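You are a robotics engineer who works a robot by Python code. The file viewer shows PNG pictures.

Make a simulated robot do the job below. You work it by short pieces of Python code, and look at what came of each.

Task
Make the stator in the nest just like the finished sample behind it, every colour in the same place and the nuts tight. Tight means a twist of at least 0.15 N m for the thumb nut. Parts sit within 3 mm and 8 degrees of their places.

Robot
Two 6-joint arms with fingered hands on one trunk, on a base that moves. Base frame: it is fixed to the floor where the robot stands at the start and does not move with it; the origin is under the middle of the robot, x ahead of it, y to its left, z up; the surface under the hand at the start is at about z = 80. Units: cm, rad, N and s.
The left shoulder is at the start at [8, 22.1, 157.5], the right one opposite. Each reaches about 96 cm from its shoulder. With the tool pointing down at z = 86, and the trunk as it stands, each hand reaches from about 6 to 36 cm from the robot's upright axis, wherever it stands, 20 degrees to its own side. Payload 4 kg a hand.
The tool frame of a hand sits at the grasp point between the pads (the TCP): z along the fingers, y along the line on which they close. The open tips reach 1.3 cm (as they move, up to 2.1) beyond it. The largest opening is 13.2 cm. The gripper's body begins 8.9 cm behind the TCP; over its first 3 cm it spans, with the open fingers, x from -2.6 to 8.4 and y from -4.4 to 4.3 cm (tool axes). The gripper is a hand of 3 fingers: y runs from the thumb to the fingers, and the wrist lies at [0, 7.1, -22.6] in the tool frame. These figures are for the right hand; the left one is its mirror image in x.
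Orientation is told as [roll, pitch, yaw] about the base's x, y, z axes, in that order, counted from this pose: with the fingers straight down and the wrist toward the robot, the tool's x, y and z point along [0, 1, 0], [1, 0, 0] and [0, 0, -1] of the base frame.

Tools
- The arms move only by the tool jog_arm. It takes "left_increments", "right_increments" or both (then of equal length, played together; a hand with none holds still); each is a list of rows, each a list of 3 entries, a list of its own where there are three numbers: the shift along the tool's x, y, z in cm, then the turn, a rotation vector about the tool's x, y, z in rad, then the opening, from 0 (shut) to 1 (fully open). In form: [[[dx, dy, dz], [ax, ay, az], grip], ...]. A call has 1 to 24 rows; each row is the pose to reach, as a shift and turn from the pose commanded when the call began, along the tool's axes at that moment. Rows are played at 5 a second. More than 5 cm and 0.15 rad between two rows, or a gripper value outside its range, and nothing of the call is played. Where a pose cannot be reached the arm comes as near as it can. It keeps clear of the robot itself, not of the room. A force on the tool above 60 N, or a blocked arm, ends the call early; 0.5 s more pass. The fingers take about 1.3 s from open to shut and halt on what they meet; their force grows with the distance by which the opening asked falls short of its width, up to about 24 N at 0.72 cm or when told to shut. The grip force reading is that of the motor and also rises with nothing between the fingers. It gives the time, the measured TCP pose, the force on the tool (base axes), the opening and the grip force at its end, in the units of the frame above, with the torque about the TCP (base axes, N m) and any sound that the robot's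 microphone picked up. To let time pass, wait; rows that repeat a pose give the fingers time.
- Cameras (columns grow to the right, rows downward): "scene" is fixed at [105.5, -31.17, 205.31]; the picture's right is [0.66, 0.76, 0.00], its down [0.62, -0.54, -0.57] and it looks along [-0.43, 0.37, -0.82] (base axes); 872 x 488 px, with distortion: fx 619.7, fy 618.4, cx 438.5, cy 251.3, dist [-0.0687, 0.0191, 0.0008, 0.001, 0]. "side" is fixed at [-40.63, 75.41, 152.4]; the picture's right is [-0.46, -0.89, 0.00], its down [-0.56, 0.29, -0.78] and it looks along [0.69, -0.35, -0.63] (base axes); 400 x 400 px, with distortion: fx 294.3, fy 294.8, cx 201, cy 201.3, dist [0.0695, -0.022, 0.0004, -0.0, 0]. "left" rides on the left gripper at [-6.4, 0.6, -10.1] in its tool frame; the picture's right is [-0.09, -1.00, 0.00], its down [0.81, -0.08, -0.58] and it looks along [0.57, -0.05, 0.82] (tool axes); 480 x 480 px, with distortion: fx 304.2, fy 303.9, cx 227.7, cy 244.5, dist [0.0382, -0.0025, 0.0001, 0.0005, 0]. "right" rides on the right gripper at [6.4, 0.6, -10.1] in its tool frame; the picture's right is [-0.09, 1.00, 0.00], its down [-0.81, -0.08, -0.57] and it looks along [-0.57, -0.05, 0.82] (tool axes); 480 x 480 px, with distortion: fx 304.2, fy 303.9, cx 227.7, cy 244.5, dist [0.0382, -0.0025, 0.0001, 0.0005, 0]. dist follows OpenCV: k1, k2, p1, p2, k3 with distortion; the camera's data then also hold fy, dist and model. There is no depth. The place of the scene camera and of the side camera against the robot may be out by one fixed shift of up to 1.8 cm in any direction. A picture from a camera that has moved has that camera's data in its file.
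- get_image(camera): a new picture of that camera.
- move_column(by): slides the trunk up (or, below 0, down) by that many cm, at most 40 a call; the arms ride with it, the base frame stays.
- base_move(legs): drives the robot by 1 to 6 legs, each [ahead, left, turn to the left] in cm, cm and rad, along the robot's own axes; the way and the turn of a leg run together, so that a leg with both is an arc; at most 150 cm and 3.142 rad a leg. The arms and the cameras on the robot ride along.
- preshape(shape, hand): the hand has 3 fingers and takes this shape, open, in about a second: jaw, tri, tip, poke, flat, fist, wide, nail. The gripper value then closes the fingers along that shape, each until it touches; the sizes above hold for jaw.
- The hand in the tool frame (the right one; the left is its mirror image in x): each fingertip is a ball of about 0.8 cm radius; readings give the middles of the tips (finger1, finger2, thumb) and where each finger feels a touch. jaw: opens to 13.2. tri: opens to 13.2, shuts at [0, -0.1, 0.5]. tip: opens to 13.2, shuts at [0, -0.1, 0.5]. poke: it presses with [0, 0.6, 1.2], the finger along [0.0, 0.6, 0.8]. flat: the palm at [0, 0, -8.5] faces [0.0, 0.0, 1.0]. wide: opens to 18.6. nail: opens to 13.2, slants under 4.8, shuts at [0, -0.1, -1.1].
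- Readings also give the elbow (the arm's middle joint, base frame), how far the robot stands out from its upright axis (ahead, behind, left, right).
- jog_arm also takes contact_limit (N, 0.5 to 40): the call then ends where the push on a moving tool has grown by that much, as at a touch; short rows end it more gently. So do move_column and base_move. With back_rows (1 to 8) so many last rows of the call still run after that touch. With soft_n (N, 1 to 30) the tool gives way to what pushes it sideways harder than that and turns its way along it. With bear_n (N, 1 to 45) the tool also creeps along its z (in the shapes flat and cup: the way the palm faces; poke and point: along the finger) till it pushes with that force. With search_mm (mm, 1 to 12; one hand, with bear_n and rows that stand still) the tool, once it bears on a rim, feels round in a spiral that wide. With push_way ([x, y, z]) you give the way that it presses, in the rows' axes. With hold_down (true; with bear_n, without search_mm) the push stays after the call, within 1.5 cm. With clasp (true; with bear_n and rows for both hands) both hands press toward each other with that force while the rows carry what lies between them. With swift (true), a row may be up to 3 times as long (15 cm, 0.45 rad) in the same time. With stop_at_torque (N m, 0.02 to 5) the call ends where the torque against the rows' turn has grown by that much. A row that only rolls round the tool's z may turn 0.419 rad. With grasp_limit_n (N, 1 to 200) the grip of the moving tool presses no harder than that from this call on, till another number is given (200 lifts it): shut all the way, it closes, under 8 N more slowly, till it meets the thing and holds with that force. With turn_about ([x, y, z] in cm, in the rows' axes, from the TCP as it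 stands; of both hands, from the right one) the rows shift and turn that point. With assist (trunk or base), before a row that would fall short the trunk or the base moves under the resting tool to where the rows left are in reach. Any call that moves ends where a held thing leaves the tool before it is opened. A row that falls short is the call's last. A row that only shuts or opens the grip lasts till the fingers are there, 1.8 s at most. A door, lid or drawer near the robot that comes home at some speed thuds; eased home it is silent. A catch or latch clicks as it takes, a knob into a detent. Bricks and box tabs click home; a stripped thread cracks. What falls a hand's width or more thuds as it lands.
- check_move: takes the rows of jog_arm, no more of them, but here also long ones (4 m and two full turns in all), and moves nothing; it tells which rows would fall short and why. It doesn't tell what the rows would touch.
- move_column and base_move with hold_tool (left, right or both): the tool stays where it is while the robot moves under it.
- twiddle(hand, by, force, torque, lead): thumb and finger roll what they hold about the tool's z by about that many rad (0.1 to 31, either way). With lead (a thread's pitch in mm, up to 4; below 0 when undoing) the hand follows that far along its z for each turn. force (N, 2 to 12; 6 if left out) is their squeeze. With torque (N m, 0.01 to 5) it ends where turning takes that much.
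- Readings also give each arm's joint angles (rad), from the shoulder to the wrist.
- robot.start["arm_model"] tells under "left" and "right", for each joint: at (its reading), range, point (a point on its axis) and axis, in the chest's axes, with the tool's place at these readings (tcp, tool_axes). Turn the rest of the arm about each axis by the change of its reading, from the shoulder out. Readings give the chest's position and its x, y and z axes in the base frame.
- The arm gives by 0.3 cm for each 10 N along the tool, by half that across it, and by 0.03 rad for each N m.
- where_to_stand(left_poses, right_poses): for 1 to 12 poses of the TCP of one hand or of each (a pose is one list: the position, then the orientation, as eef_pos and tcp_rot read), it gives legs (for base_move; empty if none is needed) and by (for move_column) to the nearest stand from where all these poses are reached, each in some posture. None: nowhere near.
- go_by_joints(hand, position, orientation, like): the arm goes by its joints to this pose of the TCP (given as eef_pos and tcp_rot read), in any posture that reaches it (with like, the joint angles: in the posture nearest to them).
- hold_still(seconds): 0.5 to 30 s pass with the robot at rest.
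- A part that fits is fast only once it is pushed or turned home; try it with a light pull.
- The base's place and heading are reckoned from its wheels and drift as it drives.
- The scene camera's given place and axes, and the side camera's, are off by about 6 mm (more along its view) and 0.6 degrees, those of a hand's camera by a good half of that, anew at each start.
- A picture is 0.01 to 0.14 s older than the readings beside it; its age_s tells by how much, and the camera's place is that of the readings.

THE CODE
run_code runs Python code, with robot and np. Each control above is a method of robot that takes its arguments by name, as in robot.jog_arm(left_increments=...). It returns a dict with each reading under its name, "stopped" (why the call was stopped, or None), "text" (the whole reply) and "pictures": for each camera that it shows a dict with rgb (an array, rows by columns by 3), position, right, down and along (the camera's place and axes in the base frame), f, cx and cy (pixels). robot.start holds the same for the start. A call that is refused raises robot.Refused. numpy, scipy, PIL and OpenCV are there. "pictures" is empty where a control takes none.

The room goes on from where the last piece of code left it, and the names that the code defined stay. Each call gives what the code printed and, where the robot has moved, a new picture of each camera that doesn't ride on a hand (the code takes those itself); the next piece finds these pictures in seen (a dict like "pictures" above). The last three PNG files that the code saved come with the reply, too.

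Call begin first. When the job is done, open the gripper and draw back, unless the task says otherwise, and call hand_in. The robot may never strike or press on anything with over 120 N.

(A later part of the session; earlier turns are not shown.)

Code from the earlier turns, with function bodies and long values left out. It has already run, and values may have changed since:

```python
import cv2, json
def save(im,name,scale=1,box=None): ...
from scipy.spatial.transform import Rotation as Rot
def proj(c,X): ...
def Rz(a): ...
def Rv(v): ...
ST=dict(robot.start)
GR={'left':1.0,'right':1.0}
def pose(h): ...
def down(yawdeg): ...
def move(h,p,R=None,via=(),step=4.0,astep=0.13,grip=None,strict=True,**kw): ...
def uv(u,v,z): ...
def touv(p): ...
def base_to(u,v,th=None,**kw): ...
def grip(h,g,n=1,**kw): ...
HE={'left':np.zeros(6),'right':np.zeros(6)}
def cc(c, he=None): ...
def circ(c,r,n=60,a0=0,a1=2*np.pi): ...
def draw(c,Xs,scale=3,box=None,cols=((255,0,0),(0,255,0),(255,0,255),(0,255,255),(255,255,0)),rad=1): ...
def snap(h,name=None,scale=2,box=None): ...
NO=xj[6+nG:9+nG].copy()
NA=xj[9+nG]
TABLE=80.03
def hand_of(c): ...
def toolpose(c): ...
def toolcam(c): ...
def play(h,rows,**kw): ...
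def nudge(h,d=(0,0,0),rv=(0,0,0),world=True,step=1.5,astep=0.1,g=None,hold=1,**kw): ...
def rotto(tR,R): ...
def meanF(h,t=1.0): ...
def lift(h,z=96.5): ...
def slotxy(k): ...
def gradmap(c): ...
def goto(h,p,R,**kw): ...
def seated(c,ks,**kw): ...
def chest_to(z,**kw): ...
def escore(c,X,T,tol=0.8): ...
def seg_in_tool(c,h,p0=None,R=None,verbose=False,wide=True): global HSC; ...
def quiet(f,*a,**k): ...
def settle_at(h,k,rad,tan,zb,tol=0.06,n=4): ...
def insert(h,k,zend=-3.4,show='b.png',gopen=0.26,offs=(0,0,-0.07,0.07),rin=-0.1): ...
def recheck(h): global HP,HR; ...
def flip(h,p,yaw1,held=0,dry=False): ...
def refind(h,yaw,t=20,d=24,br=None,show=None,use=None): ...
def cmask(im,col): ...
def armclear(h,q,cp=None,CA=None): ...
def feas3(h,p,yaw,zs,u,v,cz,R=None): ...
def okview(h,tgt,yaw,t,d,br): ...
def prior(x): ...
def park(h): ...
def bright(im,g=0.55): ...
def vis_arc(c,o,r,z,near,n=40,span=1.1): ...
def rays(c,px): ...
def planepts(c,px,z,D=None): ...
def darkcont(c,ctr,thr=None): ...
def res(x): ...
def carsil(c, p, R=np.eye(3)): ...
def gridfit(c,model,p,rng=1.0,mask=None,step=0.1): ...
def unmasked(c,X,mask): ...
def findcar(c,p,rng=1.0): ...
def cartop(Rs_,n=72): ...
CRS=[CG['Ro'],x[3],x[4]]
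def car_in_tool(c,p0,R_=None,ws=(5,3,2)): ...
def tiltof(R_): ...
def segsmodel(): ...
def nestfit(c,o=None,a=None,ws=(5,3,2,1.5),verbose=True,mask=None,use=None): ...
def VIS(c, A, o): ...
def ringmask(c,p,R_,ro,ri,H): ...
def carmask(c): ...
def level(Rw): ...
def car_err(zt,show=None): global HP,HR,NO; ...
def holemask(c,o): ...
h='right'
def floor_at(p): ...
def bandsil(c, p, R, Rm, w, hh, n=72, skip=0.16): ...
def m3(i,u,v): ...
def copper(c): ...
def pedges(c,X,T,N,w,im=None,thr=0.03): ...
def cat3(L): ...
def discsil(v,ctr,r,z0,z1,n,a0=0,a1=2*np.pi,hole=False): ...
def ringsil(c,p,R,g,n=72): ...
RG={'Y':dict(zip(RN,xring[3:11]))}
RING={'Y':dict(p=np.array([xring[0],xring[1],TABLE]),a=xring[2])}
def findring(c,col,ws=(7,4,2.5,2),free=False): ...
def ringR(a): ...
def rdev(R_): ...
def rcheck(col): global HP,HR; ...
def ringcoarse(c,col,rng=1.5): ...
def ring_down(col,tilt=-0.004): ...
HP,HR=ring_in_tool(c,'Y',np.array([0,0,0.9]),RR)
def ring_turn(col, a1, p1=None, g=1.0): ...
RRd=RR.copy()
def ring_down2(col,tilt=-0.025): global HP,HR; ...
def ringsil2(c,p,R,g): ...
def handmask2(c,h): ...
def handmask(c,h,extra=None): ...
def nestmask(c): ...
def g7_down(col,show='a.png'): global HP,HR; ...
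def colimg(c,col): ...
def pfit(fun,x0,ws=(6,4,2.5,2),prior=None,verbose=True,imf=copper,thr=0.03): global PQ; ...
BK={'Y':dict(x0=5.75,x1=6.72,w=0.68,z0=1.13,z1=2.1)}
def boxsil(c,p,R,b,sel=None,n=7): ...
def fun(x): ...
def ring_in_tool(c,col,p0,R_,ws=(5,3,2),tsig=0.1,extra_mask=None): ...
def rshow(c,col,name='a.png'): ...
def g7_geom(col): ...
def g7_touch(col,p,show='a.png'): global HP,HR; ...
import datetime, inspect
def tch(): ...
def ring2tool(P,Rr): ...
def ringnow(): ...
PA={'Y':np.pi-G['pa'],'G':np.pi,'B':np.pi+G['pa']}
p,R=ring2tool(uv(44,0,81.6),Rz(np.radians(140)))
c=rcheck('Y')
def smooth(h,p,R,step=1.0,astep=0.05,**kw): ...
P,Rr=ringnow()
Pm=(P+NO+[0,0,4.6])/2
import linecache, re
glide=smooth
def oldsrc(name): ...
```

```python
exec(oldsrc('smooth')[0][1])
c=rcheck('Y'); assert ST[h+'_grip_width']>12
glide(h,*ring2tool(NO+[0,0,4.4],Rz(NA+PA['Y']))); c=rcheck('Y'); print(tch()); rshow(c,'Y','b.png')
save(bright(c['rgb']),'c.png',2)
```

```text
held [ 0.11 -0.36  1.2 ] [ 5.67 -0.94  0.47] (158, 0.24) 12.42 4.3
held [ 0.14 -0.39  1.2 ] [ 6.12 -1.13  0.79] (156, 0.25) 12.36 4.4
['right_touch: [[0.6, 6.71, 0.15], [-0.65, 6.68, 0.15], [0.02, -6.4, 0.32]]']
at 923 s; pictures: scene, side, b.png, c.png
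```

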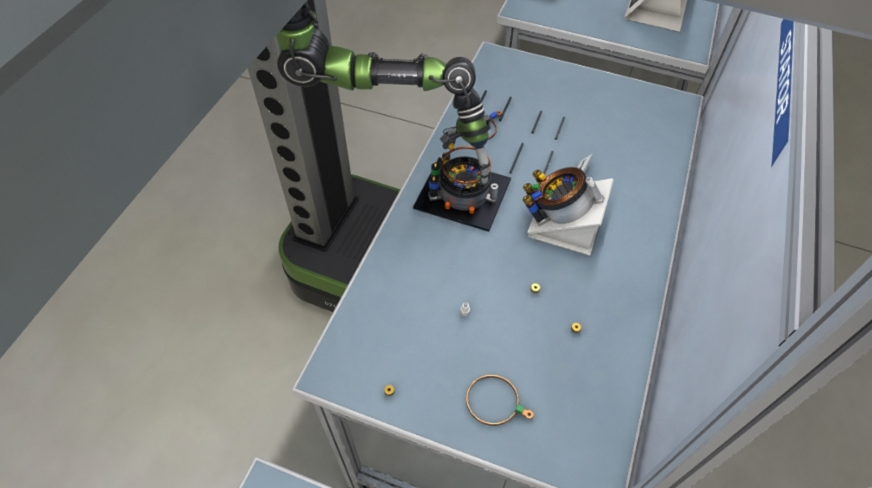

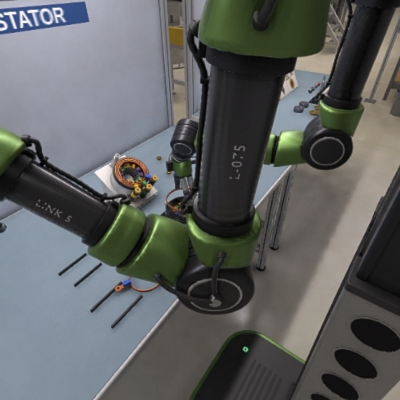

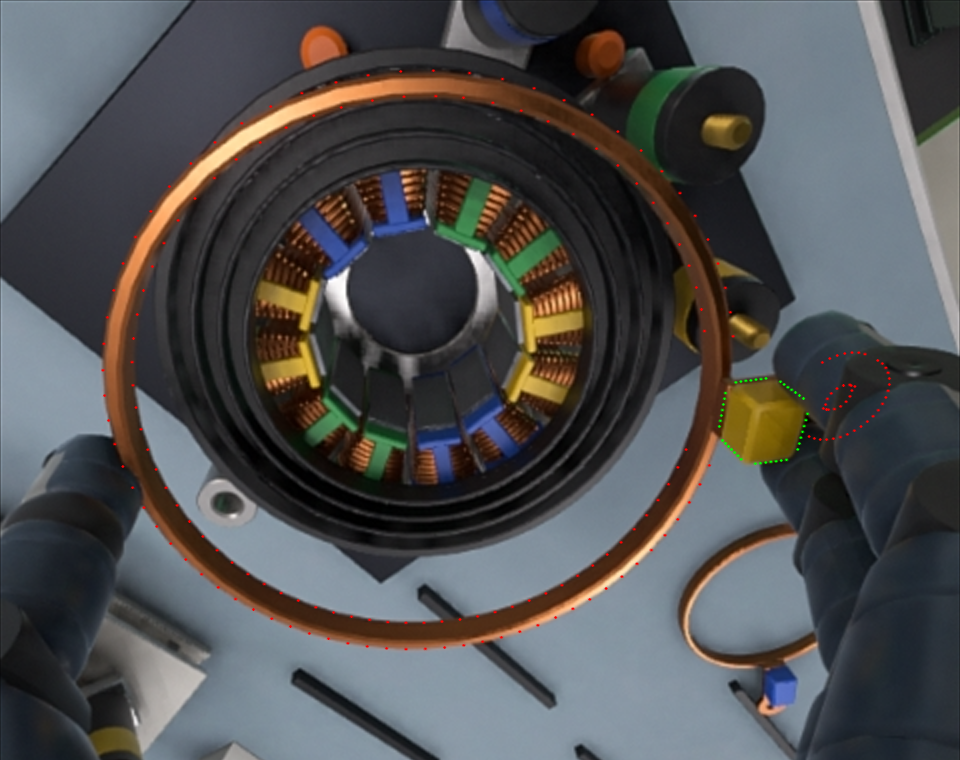

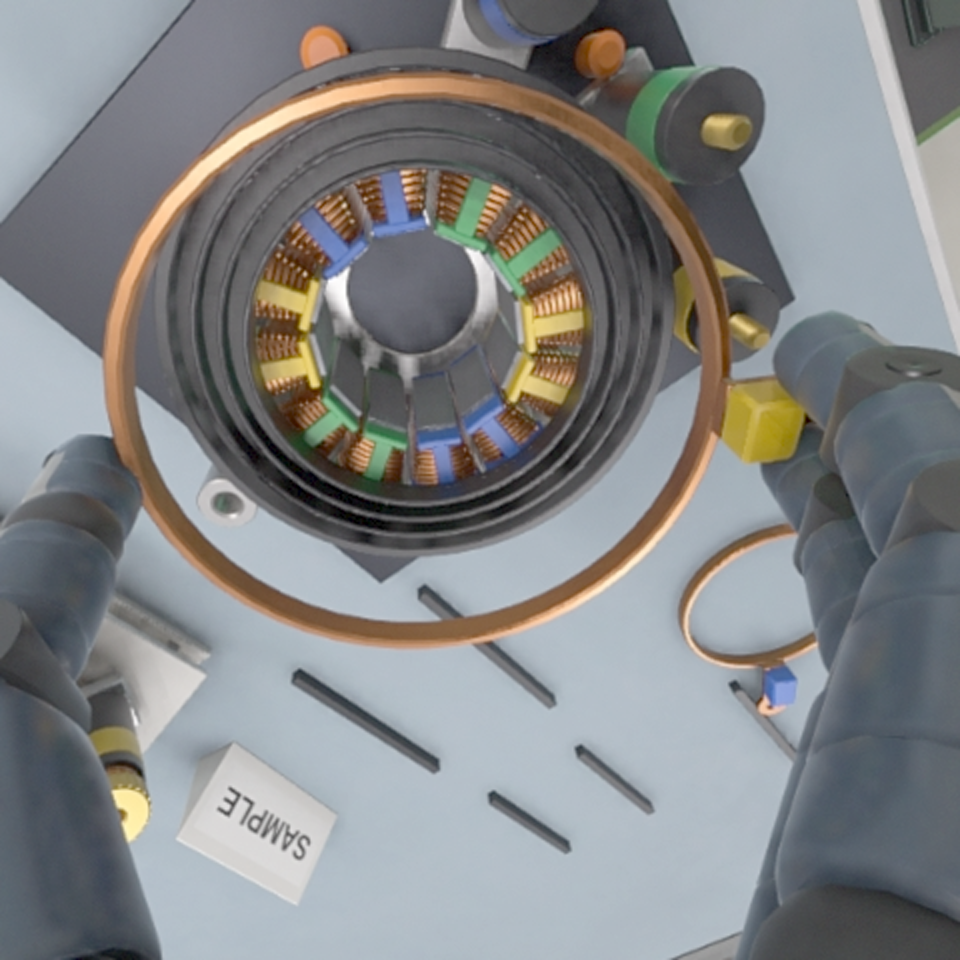

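```python
print(CRS)
def heldmask(c,col):
    g=RG[col]; m=handmask(c,h)|ringmask(c,HP+HR@[0,0,g['h']],HR,g['Rm']+0.17,g['Rm']-0.17,g['h'])
    t=toolcam(c); a=np.zeros((480,480),np.uint8); b=BK[col]
    X=np.array([[x,y,z] for x in (b['x0'],9.2) for y in (-0.8,0.8) for z in (0.9,2.2)])@HR.T+HP
    cv2.fillConvexPoly(a,cv2.convexHull(proj(t,X).astype(np.int32)),1)
    return m|(a>0)
def ring_err(c,col):
    # ring pose against the nest, both from the same picture, in the frame of the lug's post
    m=heldmask(c,col); o,Rn,Xn=nestfit(c,mask=m,verbose=True)
    tp,tR=toolpose(c); P=tp+tR@HP; Rr=tR@HR; Rp=Rn@Rz(PA[col])
    e=Rp.T@(P-o); rv=np.degrees(Rot.from_matrix(Rp.T@Rr).as_rotvec()); L=Rp.T@(P+Rr@[8.31,0,1.0]-o)-[8.31,0,0]
    print('nest',o-NO,'yaw %.2f'%np.degrees((np.arctan2(Rn[1,0],Rn[0,0])-NA)),'| ring',e,'rot',rv,'lug',L); return o,Rn,Xn,e,rv,L
o,Rn,Xn,e,rv,L=ring_err(c,'Y')
studs=np.vstack([circ([8.31*np.cos(PA[k]),8.31*np.sin(PA[k]),2.3],0.28,10)[0] for k in 'YGB'])@Rn.T+o
car=np.vstack([circ([0,0,1.17],r,60)[0] for r in (6.57,6.28,5.78)])@Rn.T+o
c2_=dict(c); c2_['rgb']=bright(c['rgb'])
save(draw(c2_,[Xn,studs,car],3,(60,0,400,300),rad=.8),'a.png')
```

```text
[np.float64(6.566248377916199), np.float64(6.211405661189661), np.float64(4.5678563093772535)]
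fit n=383 inl=0.89 med=0.23
nest [ 0.16 -0.01 -0.14] yaw -0.07 | ring [-0.   -0.02  4.55] rot [-0.07  0.29 -0.45] lug [ 0.   -0.08  5.51]
at 923 s; pictures: a.png
```

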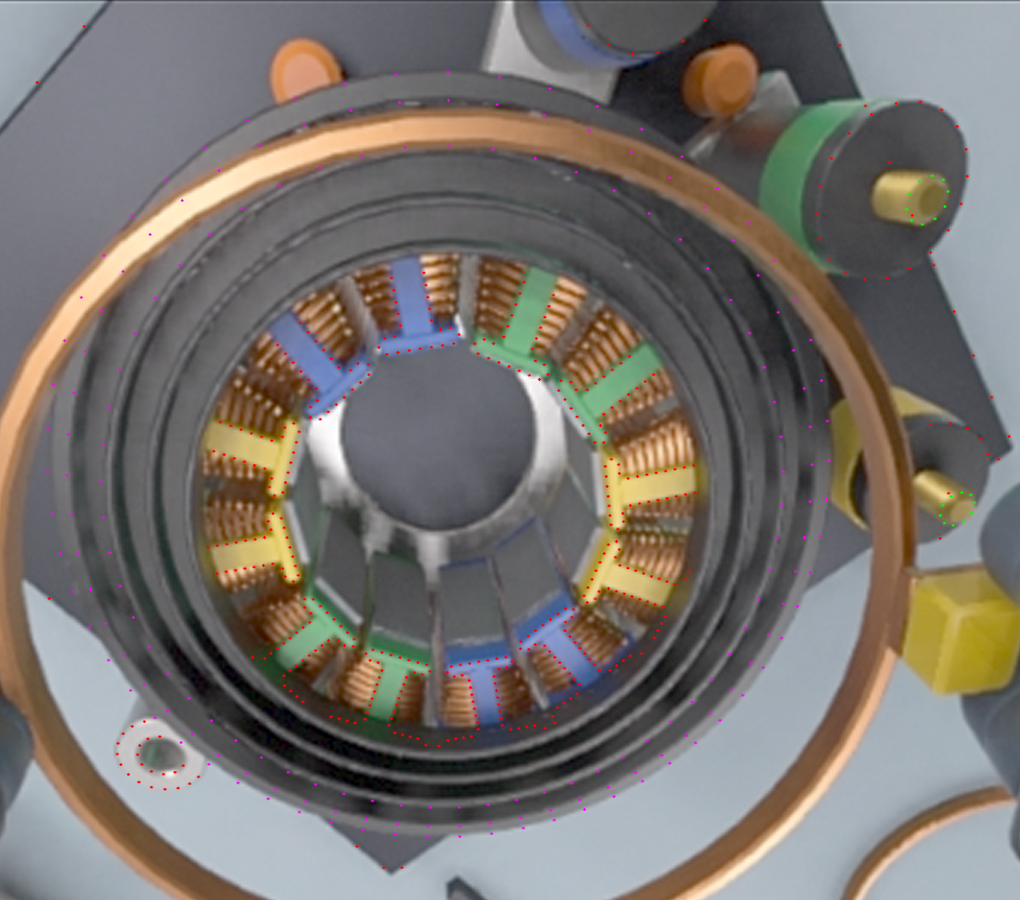

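```python
def ring_aim(c,col,o,Rn,zl,tilt,step=0.5,**kw):
    # bring the lug's middle over the stud at height zl (nest frame), lug side tilted down
    tp,tR=toolpose(c); Rp=Rn@Rz(PA[col]); Rr=Rp@Rv([0,np.radians(tilt),0]); P=o+Rp@[8.31,0,zl]-Rr@[8.31,0,1.0]
    R=Rr@HR.T; p=P-R@HP
    return nudge(h,p-tp,rotto(tR,R),step=step,astep=0.02,**kw)
def rview(c,Xn,o,Rn,col,name='a.png'):
    tp,tR=toolpose(c); t=toolcam(c)
    studs=np.vstack([circ([8.31*np.cos(PA[k]),8.31*np.sin(PA[k]),2.3],0.28,10)[0] for k in 'YGB'])@Rn.T+o
    d=dict(c); d['rgb']=bright(c['rgb'])
    save(draw(d,[Xn,studs,ringsil2(t,HP,HR,RG[col])[0]@tR.T+tp,boxsil(t,HP,HR,BK[col])[0][0]@tR.T+tp],2.5,(30,0,470,360),rad=.8),name)
r=ring_aim(c,'Y',o,Rn,3.0,4.5,contact_limit=2)
c=rcheck('Y'); o,Rn,Xn,e,rv,L=ring_err(c,'Y'); rview(c,Xn,o,Rn,'Y'); print(meanF(h,0.5),tch())
```

```text
held [ 0.14 -0.38  1.19] [ 6.2  -1.04  0.89] (154, 0.22) 12.36 4.7
fit n=372 inl=0.88 med=0.25
nest [ 0.09 -0.15  0.03] yaw 0.01 | ring [-0.12 -0.01  2.66] rot [ 0.26  4.67 -0.08] lug [-0.07 -0.02  2.98]
[-0.21  0.18 -0.99] ['right_touch: [[0.66, 6.69, 0.22], [-0.73, 6.65, 0.08], [0.01, -6.38, 0.23]]']
at 925 s; pictures: scene, side, a.png
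```

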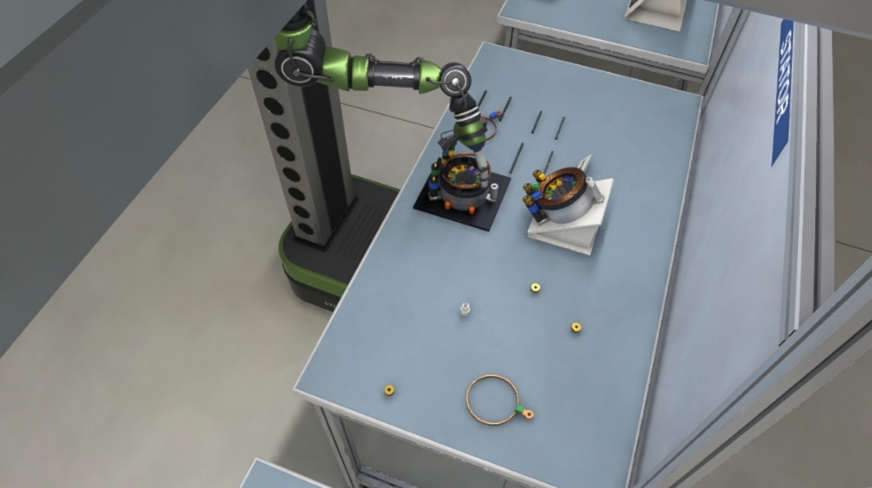

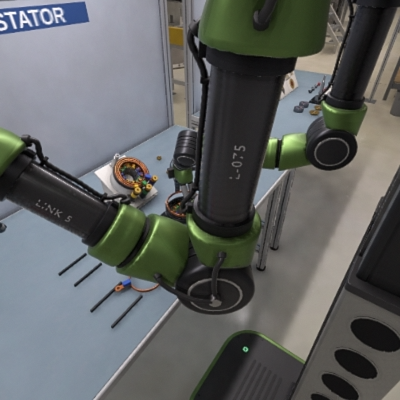

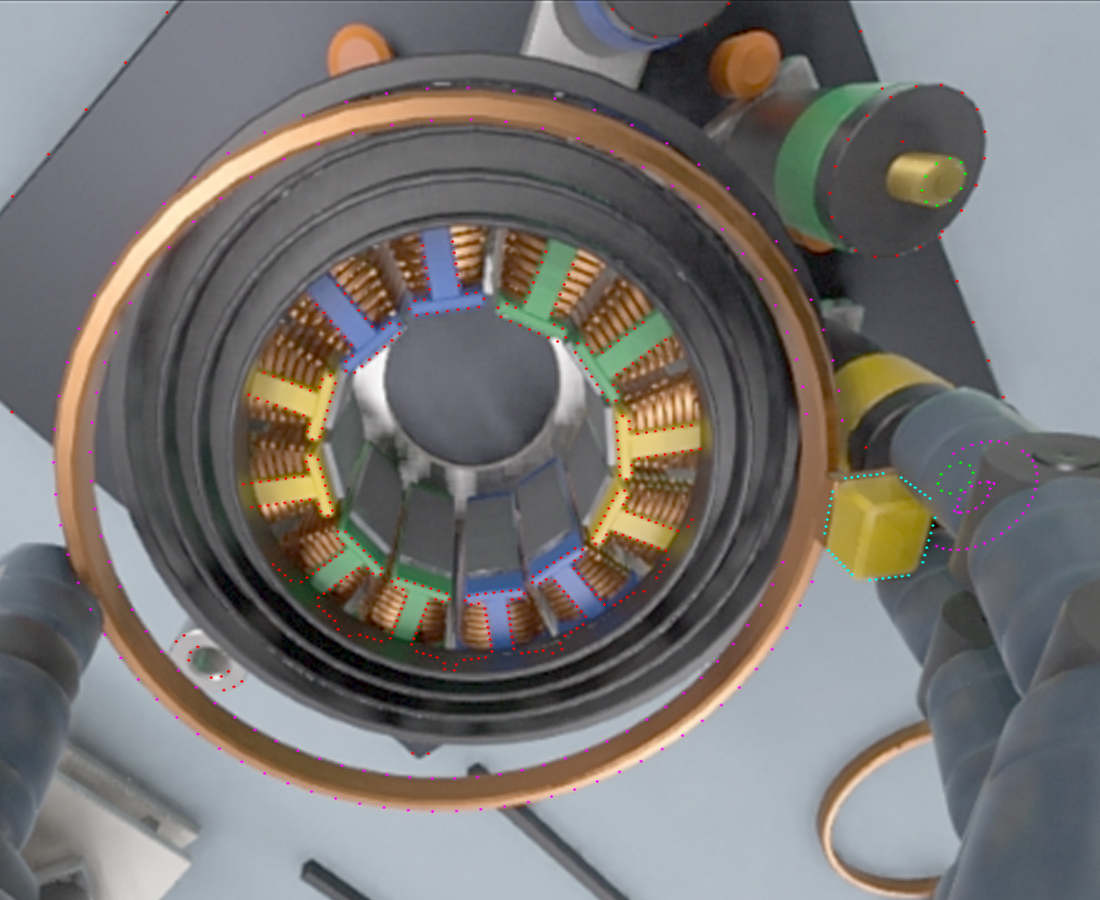

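```python
r=ring_aim(c,'Y',o,Rn,2.55,4.5,contact_limit=2)
c=rcheck('Y'); o,Rn,Xn,e,rv,L=ring_err(c,'Y')
if np.abs(L[:2]).max()>0.04:
    nudge(h,-Rn@Rz(PA['Y'])@[L[0],L[1],0])
r=nudge(h,[0,0,-0.7],step=0.05,contact_limit=1.2); print(meanF(h,0.5),tch())
c=rcheck('Y'); o,Rn,Xn,e,rv,L=ring_err(c,'Y'); rview(c,Xn,o,Rn,'Y')
```

```text
held [ 0.14 -0.39  1.18] [ 6.11 -1.08  0.84] (155, 0.23) 12.36 4.3
fit n=361 inl=0.87 med=0.24
nest [ 0.2  -0.17  0.04] yaw -0.02 | ring [-0.06  0.02  2.13] rot [-0.44  4.46 -0.  ] lug [-0.01  0.02  2.48]
[ 0.02  0.29 -0.97] ['right_touch: [[0.7, 6.67, 0.26], [-0.64, 6.75, 0.19], [0.02, -6.43, 0.36]]']
held [ 0.16 -0.39  1.19] [6.03 0.35 0.59] (162, 0.4) 12.45 4.2
fit n=358 inl=0.84 med=0.26
nest [ 0.04 -0.12  0.05] yaw -0.04 | ring [0.01 0.03 1.4 ] rot [0.97 4.3  0.29] lug [0.06 0.06 1.78]
at 930 s; pictures: scene, side, a.png
```

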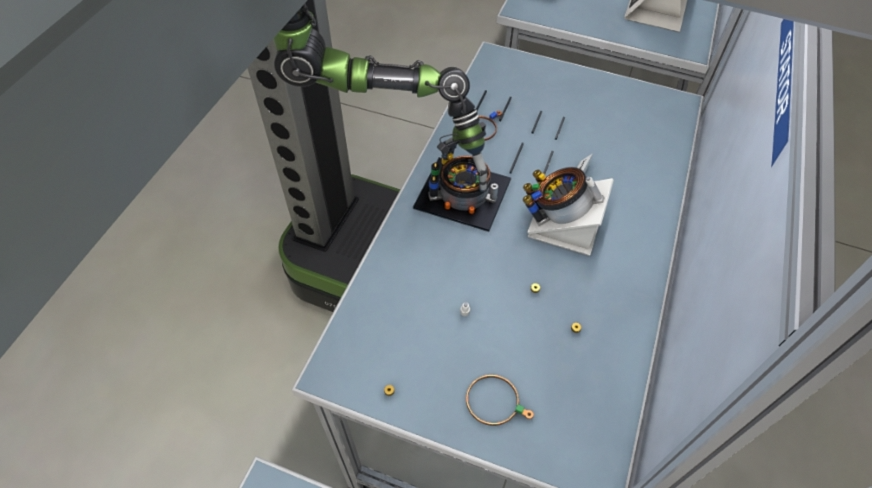

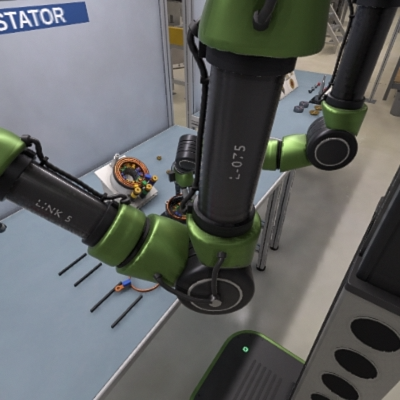

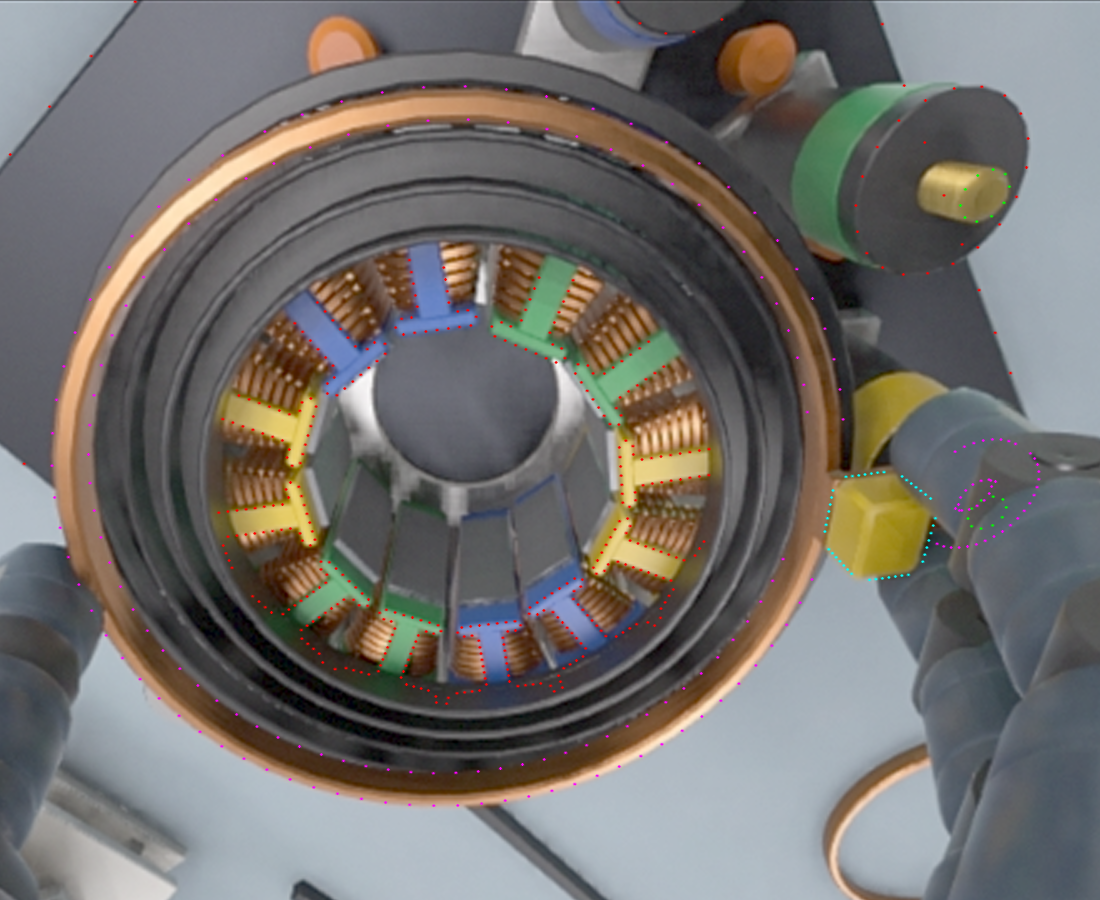

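```python
r=nudge(h,[0,0,-0.8],step=0.05,contact_limit=1.5); print(meanF(h,0.5),tch())
c=rcheck('Y'); o,Rn,Xn,e,rv,L=ring_err(c,'Y'); rview(c,Xn,o,Rn,'Y')
```

```text
STOP: stopped in row 9 (right hand): the force on the tool changed by as much as was asked; the commanded pose now lies on the row's line, as far along as the tool got
[ 0.72 -0.02 -0.52] ['right_touch: [[0.61, 6.58, 0.21], [-0.6, 6.69, 0.08], [0.02, -6.47, 0.32]]']
held [ 0.17 -0.39  1.18] [5.45 0.73 0.33] (162, 0.41) 12.45 4.2
fit n=360 inl=0.86 med=0.26
nest [ 0.03 -0.07  0.07] yaw -0.06 | ring [0.02 0.01 1.21] rot [1.37 3.73 0.53] lug [0.07 0.07 1.67]
at 932 s; pictures: scene, side, a.png
```

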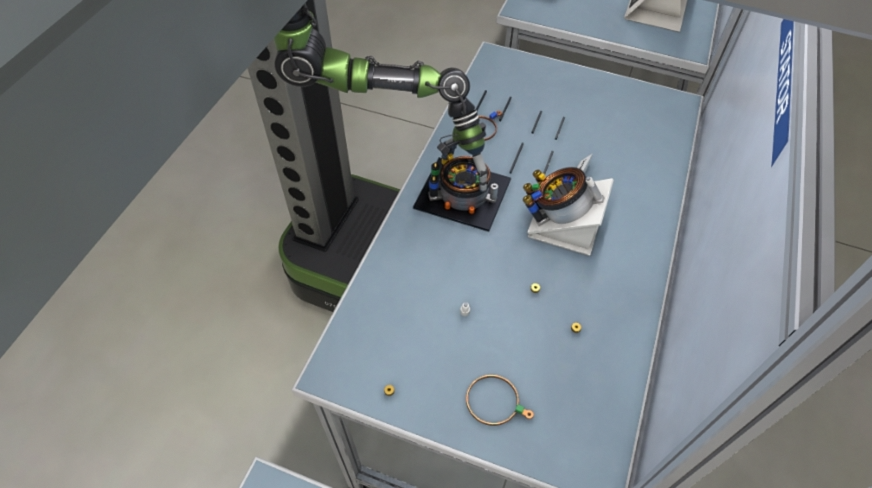

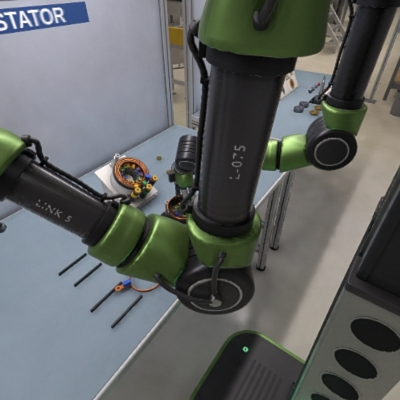

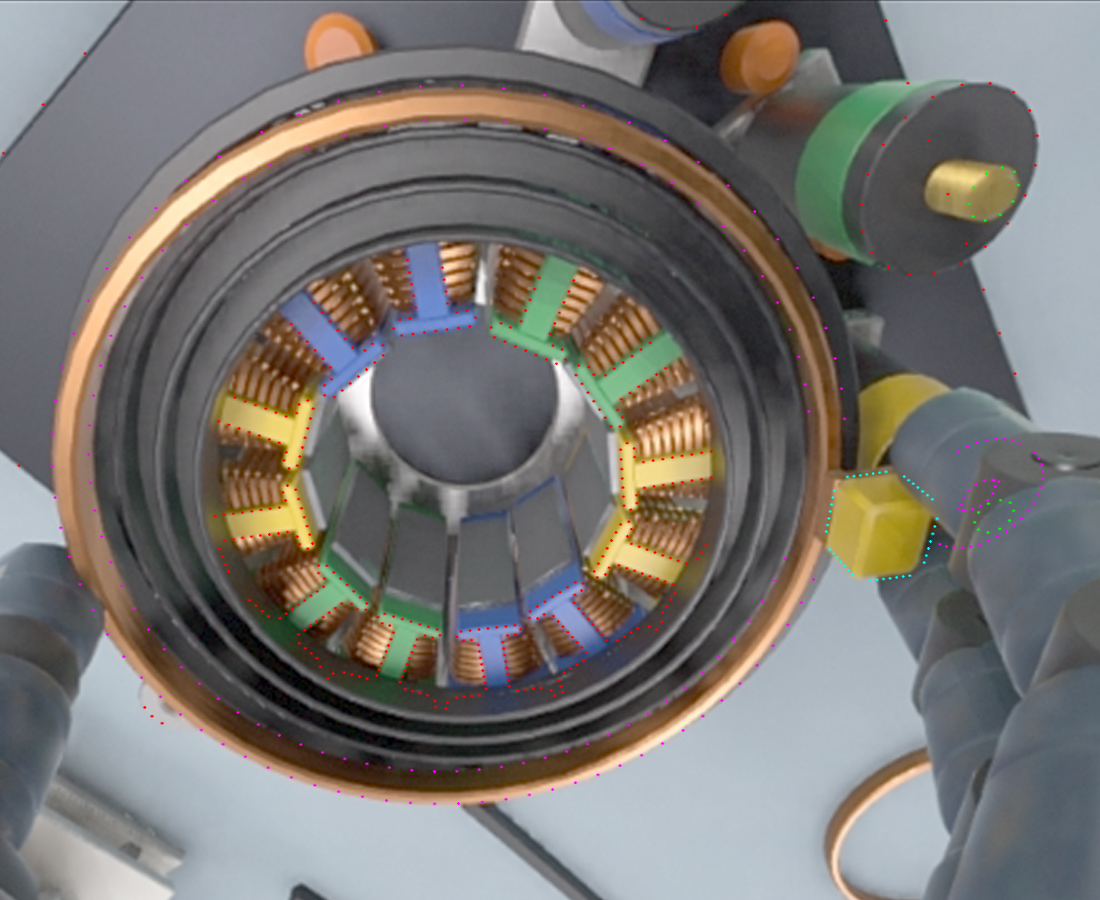

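```python
def turn_at(h,pt_tool,rv_world,d=(0,0,0),**kw):
    p,R=pose(h); q=R@np.array(pt_tool); return nudge(h,q-Rv(rv_world)@q+d,rv_world,**kw)
Rp=Rn@Rz(PA['Y'])
r=turn_at(h,[0,-7.1,0.4],Rp@[0,np.radians(1.3),0],[0,0,0.03],astep=0.003,contact_limit=1.5); print(meanF(h,0.5),tch())
c=rcheck('Y'); o,Rn,Xn,e,rv,L=ring_err(c,'Y')
grip(h,1.0,2); print(meanF(h,0.5),tch())
c=cc(snap(h)); save(bright(c['rgb']),'a.png',2)
```

```text
STOP: stopped in row 5 (right hand): the force on the tool changed by as much as was asked; the commanded pose now lies on the row's line, as far along as the tool got
[-0.06 -0.08  0.53] ['right_touch: [[0.46, 6.8, 0.18], [-0.8, 6.83, 0.18], [-0.04, -6.3, 0.79]]']
held [ 0.17 -0.31  1.31] [ 4.38 -0.39  0.68] (161, 0.41) 12.65 3.8
fit n=356 inl=0.86 med=0.26
nest [-0.05 -0.17  0.04] yaw 0.00 | ring [0.02 0.   1.12] rot [0.47 3.27 0.5 ] lug [0.07 0.07 1.65]
[ 0.34 -0.11  1.03] ['right_touch: [-, [-0.92, 7.27, 0.91], -]']
at 936 s; pictures: scene, side, a.png
```

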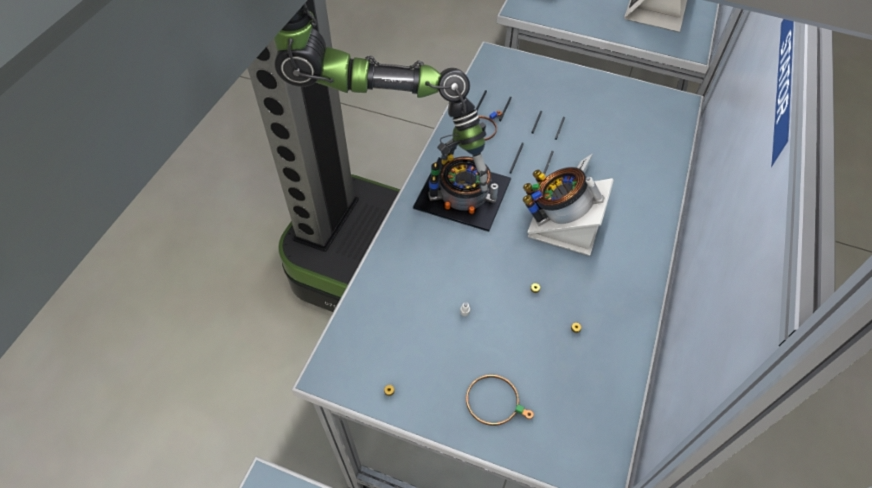

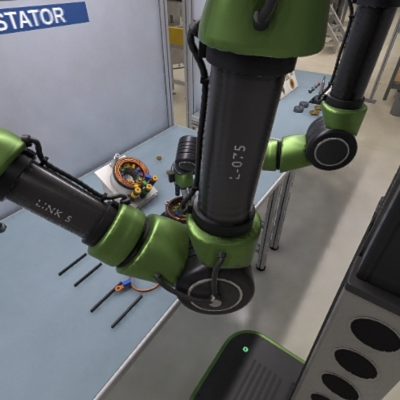

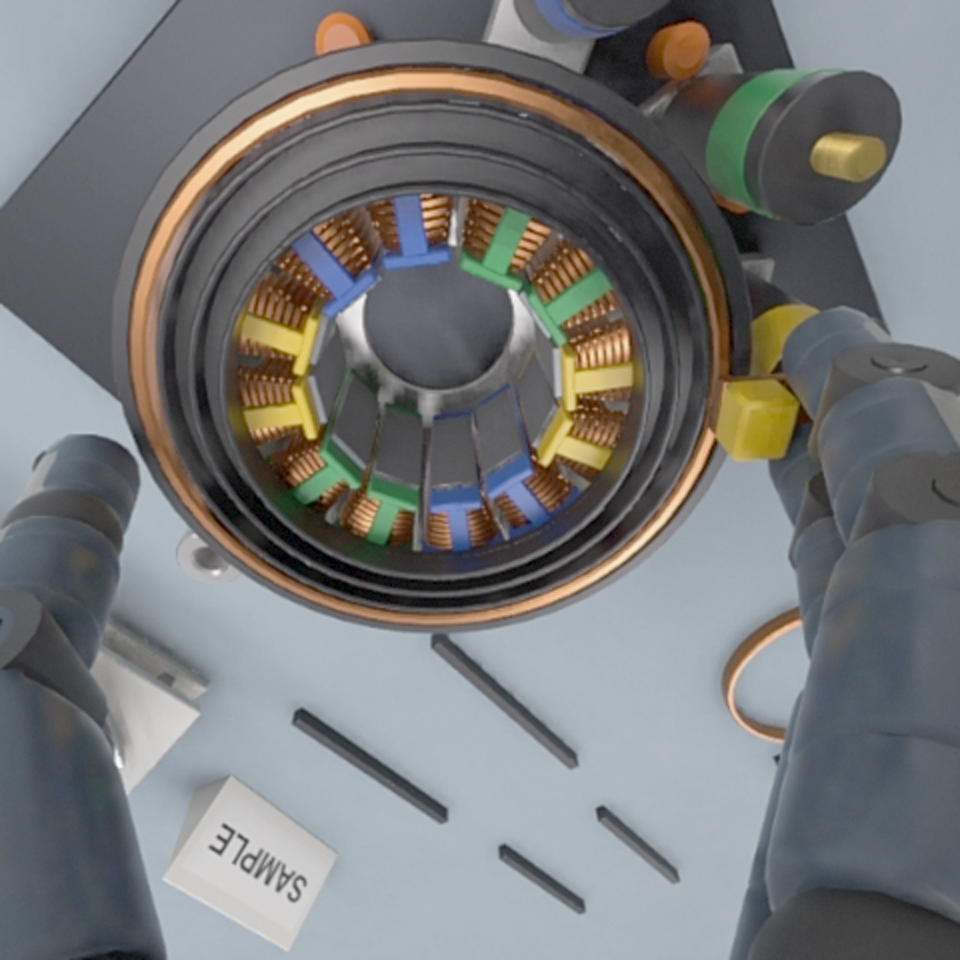

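```python
nudge(h,[0,0,1.5],step=0.2); print(meanF(h,0.5),tch()); nudge(h,[0,0,4],step=1)
c=cc(snap(h)); save(bright(c['rgb']),'a.png',2)
o,Rn,Xn=nestfit(c,mask=handmask(c,h)); print(o-NO)
save(bright(c['rgb']),'b.png',6,(280,20,420,180))
```

```text
[ 0.23  0.15 -0.11] []
fit n=404 inl=0.90 med=0.23
[ 0.   -0.2  -0.04]
at 940 s; pictures: scene, side, a.png, b.png
```

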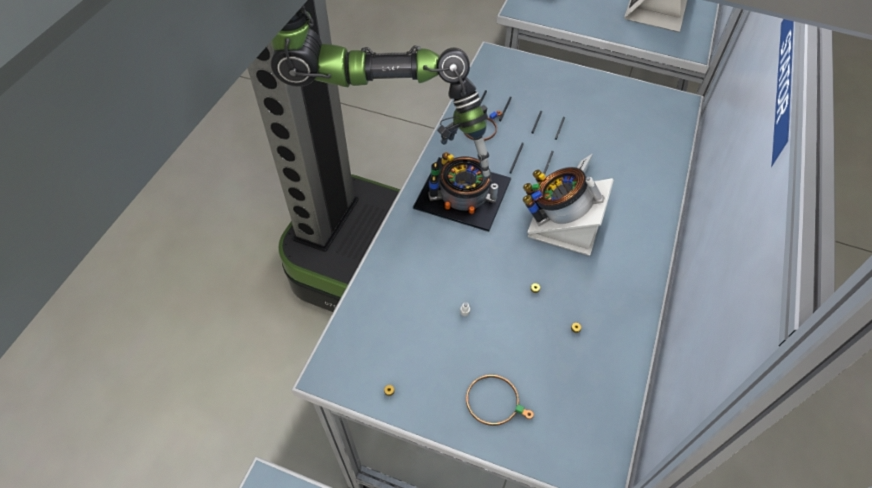

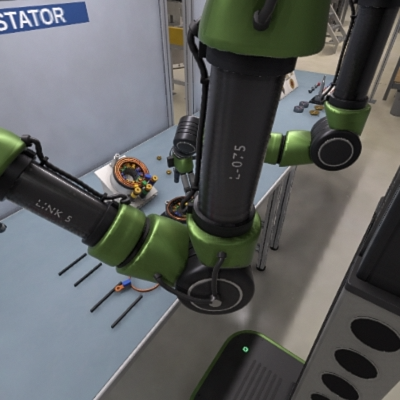

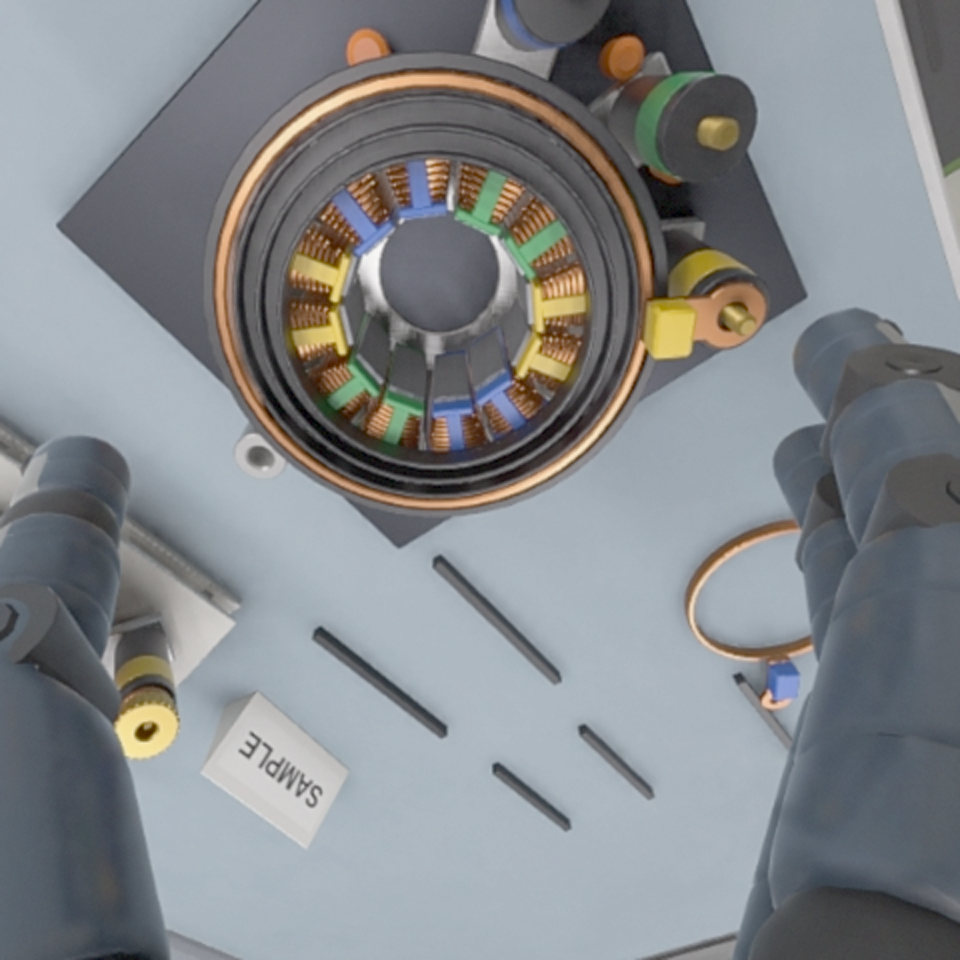

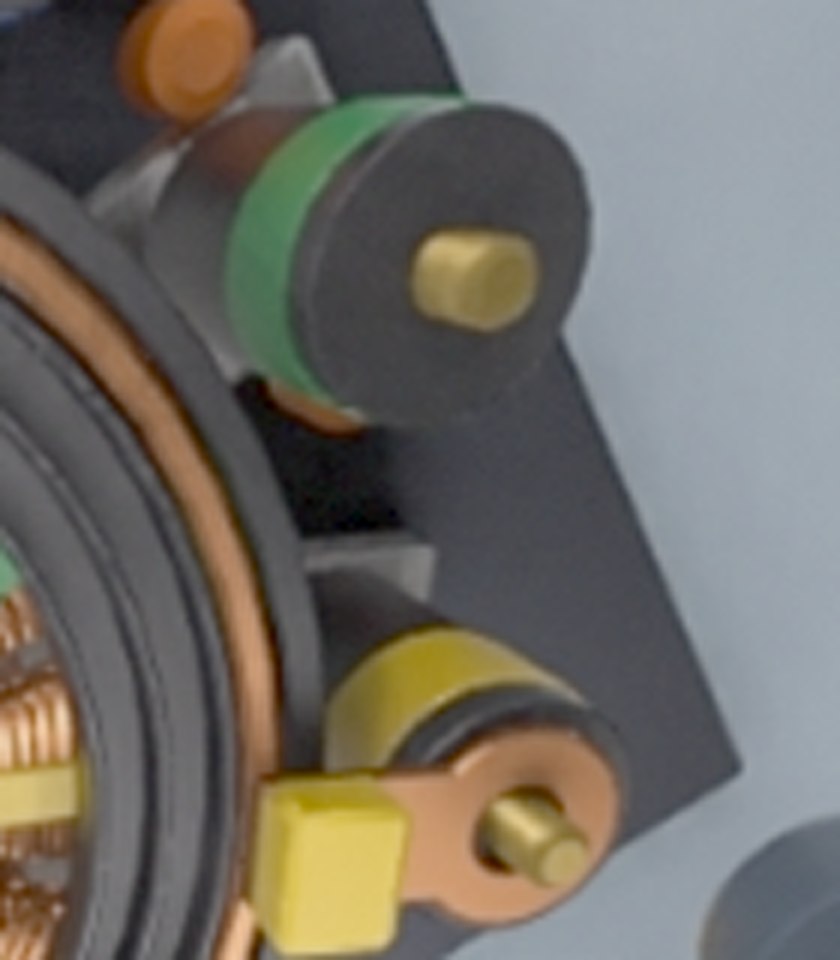

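```python
def ring_seat(c,col,o,Rn,name='a.png'):
    g=RG[col]; m=handmask(c,hand_of(c)); Rp=Rn@Rz(PA[col]); ci=colimg(c,col)
    p0=o+Rp@[0,0,0.3]; (Xb,_,_),sel=boxsil(c,p0,Rp,BK[col]); okb=unmasked(c,Xb,m)
    def lug(p,R):
        v=R.T@(np.array(c['position'])-p); X,T,N=discsil(v,[g['lx'],0],g['lr'],g['lz']-g['lt'],g['lz'],28,-2.2,2.2); return X@R.T+p,T@R.T,N@R.T
    def fun(x):
        p=p0+[0,0,x[0]]; R=Rp@Rz(x[1]); return [(c,*lug(p,R)),(c,*boxsil(c,p,R,BK[col],sel)[0],okb,ci)]
    x=pfit(fun,[0,0],(5,3,2),verbose=False); print(col,'seat: lug side dz %.2f yaw %.2f'%(x[0],np.degrees(x[1])),PQ)
    return [f[1] for f in fun(x)]
Xs=ring_seat(c,'Y',o,Rn)
d=dict(c); d['rgb']=bright(c['rgb']); save(draw(d,Xs+[circ([0,0,1.1],6.05,90)[0]@Rn.T+o],3,(80,10,400,280),rad=.8),'a.png')
s=seen['scene']; s=dict(s); s['cam']='scene'
print(HE.keys())
```

```text
Y seat: lug side dz 0.03 yaw -0.00 (69, 0.5)
dict_keys(['left', 'right'])
at 940 s; pictures: a.png
```

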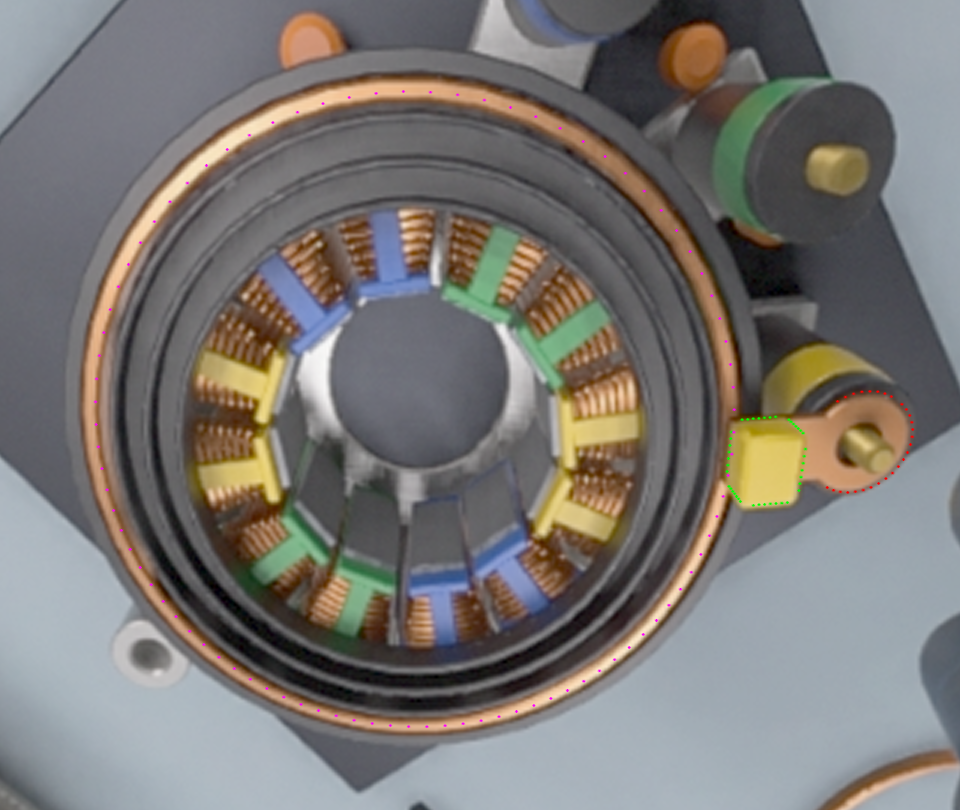

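```python
def brs(p,yaw,zs,u,v,cz): 
    d=feas3(h,p,np.radians(yaw) if False else yaw,zs,u,v,cz); return d.get(-1,(-1,-1))
print(ST.get('chest'),[k for k in ST])
```

```text
None ['stopped', 'text', 't', 'left_eef_pos', 'left_tcp_rot', 'left_wrist_force', 'left_moment', 'left_grip_width', 'left_grip_force', 'left_shape', 'left_fingertips', 'left_joint angles', 'left_elbow', 'right_eef_pos', 'right_tcp_rot', 'right_wrist_force', 'right_moment', 'right_grip_width', 'right_grip_force', 'right_shape', 'right_fingertips', 'right_joint angles', 'right_elbow', 'trunk travel left (down, up)', 'robot x, y, heading', 'stands out', 'chest position', 'chest axes', 'pictures', 'arm_model', 'left hand out of reach, approached as far as the arm can', "left joints allow a turn about the tool's z of", "right joints allow a turn about the tool's z of", 'left_mean force', 'right_mean force', 'right hand out of reach, approached as far as the arm can', 'right_touch', 'stopped in row 3 (right hand)', 'stopped in row 6 (right hand)', 'stopped in row 8 (right hand)', 'stopped in row 5 (right hand)', 'stopped in row 7 (right hand)', 'left_touch', 'stopped in row 16 (left hand)', 'stopped in row 11 (right hand)', 'stopped in row 13 (right hand)', 'stopped in row 14 (right hand)', 'stopped in row 4 (right hand)', 'stopped in row 9 (right hand)']
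at 940 s; pictures: none, as the robot has not moved
```

```python
for u in (10,14,18):
  for v in (0,8,16):
    for cz in (146,152):
        a=brs(uv(73,-26.3,0),107,(81,90),u,v,cz); b=brs(uv(70,-34.6,0),170,(81,),u,v,cz); b2=brs(uv(70,-34.6,0),100,(81,88),u,v,cz); n=brs(NO,209,(89,94),u,v,cz)
        print(u,v,cz,a,b,b2,n)
```

```text
10 0 146 (0.26, 15.5) (0.53, 15.5) (0.3, 15.5) (0.58, 15.1)
10 0 152 (-1, -1) (0.61, 15.5) (-1, -1) (0.62, 15.1)
10 8 146 (0.27, 15.5) (0.34, 15.5) (0.36, 15.5) (0.54, 14.7)
10 8 152 (-1, -1) (0.47, 15.5) (-1, -1) (0.68, 15.1)
10 16 146 (0.06, 15.5) (0.16, 15.5) (-1, -1) (0.51, 14.3)
10 16 152 (-1, -1) (0.2, 15.5) (-1, -1) (0.51, 15.1)
14 0 146 (0.2, 15.5) (0.49, 15.5) (0.25, 15.5) (0.52, 15.1)
14 0 152 (0.15, 15.5) (0.61, 15.5) (0.38, 15.5) (0.66, 15.1)
14 8 146 (0.3, 15.5) (0.29, 15.5) (0.37, 15.5) (0.49, 14.5)
14 8 152 (0.13, 15.5) (0.38, 15.5) (0.23, 15.5) (0.62, 15.1)
14 16 146 (0.41, 15.5) (0.09, 15.5) (0.47, 15.5) (0.45, 14.2)
14 16 152 (-1, -1) (0.15, 15.5) (-1, -1) (0.45, 15.1)
18 0 146 (0.15, 15.5) (0.46, 15.5) (0.22, 15.5) (0.46, 15.1)
18 0 152 (0.29, 15.5) (0.53, 15.5) (0.36, 15.5) (0.6, 15.1)
18 8 146 (0.26, 15.5) (0.23, 15.5) (0.34, 15.5) (0.43, 14.3)
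18 8 152 (0.4, 15.5) (0.3, 15.5) (0.48, 15.5) (0.57, 15.1)
18 16 146 (0.38, 15.5) (0.02, 15.5) (0.46, 15.5) (0.4, 13.9)
18 16 152 (0.42, 15.5) (0.06, 15.5) (0.34, 15.5) (0.4, 15.1)
at 940 s; pictures: none, as the robot has not moved
```

```python
print('left',touv(pose('left')[0]),ST['left_elbow'])
p,R=pose(h); move(h,[p[0],p[1],105],down(170))
base_to(14,6); chest_to(148)
print('left',touv(pose('left')[0]),'right',touv(pose(h)[0]))
RING['G']=dict(p=uv(73,-26.3,TABLE),a=np.radians(18))
RR=RRd
goto(h,RING['G']['p']+[0,0,9],down(108),br=-1)
c=cc(snap(h)); ringcoarse(c,'G',2.5); X=findring(c,'G',free=True); save(draw(c,X,2,rad=.8),'a.png')
```

```text
left [ 45.65  83.29 118.02] [-18.26, 61.37, 119.13]
base uv [13.82  6.02] hd 28.5 None
chest z 147.92 None
left [ 55.78  49.51 109.05] right [58.81 -7.33 95.93]
coarse [77.58 13.28 80.03] 0.25 25 0.18
ring G [77.61 13.28 80.03] 25.5 (188, 0.24) [5.47]
at 948 s; pictures: scene, side, a.png
```

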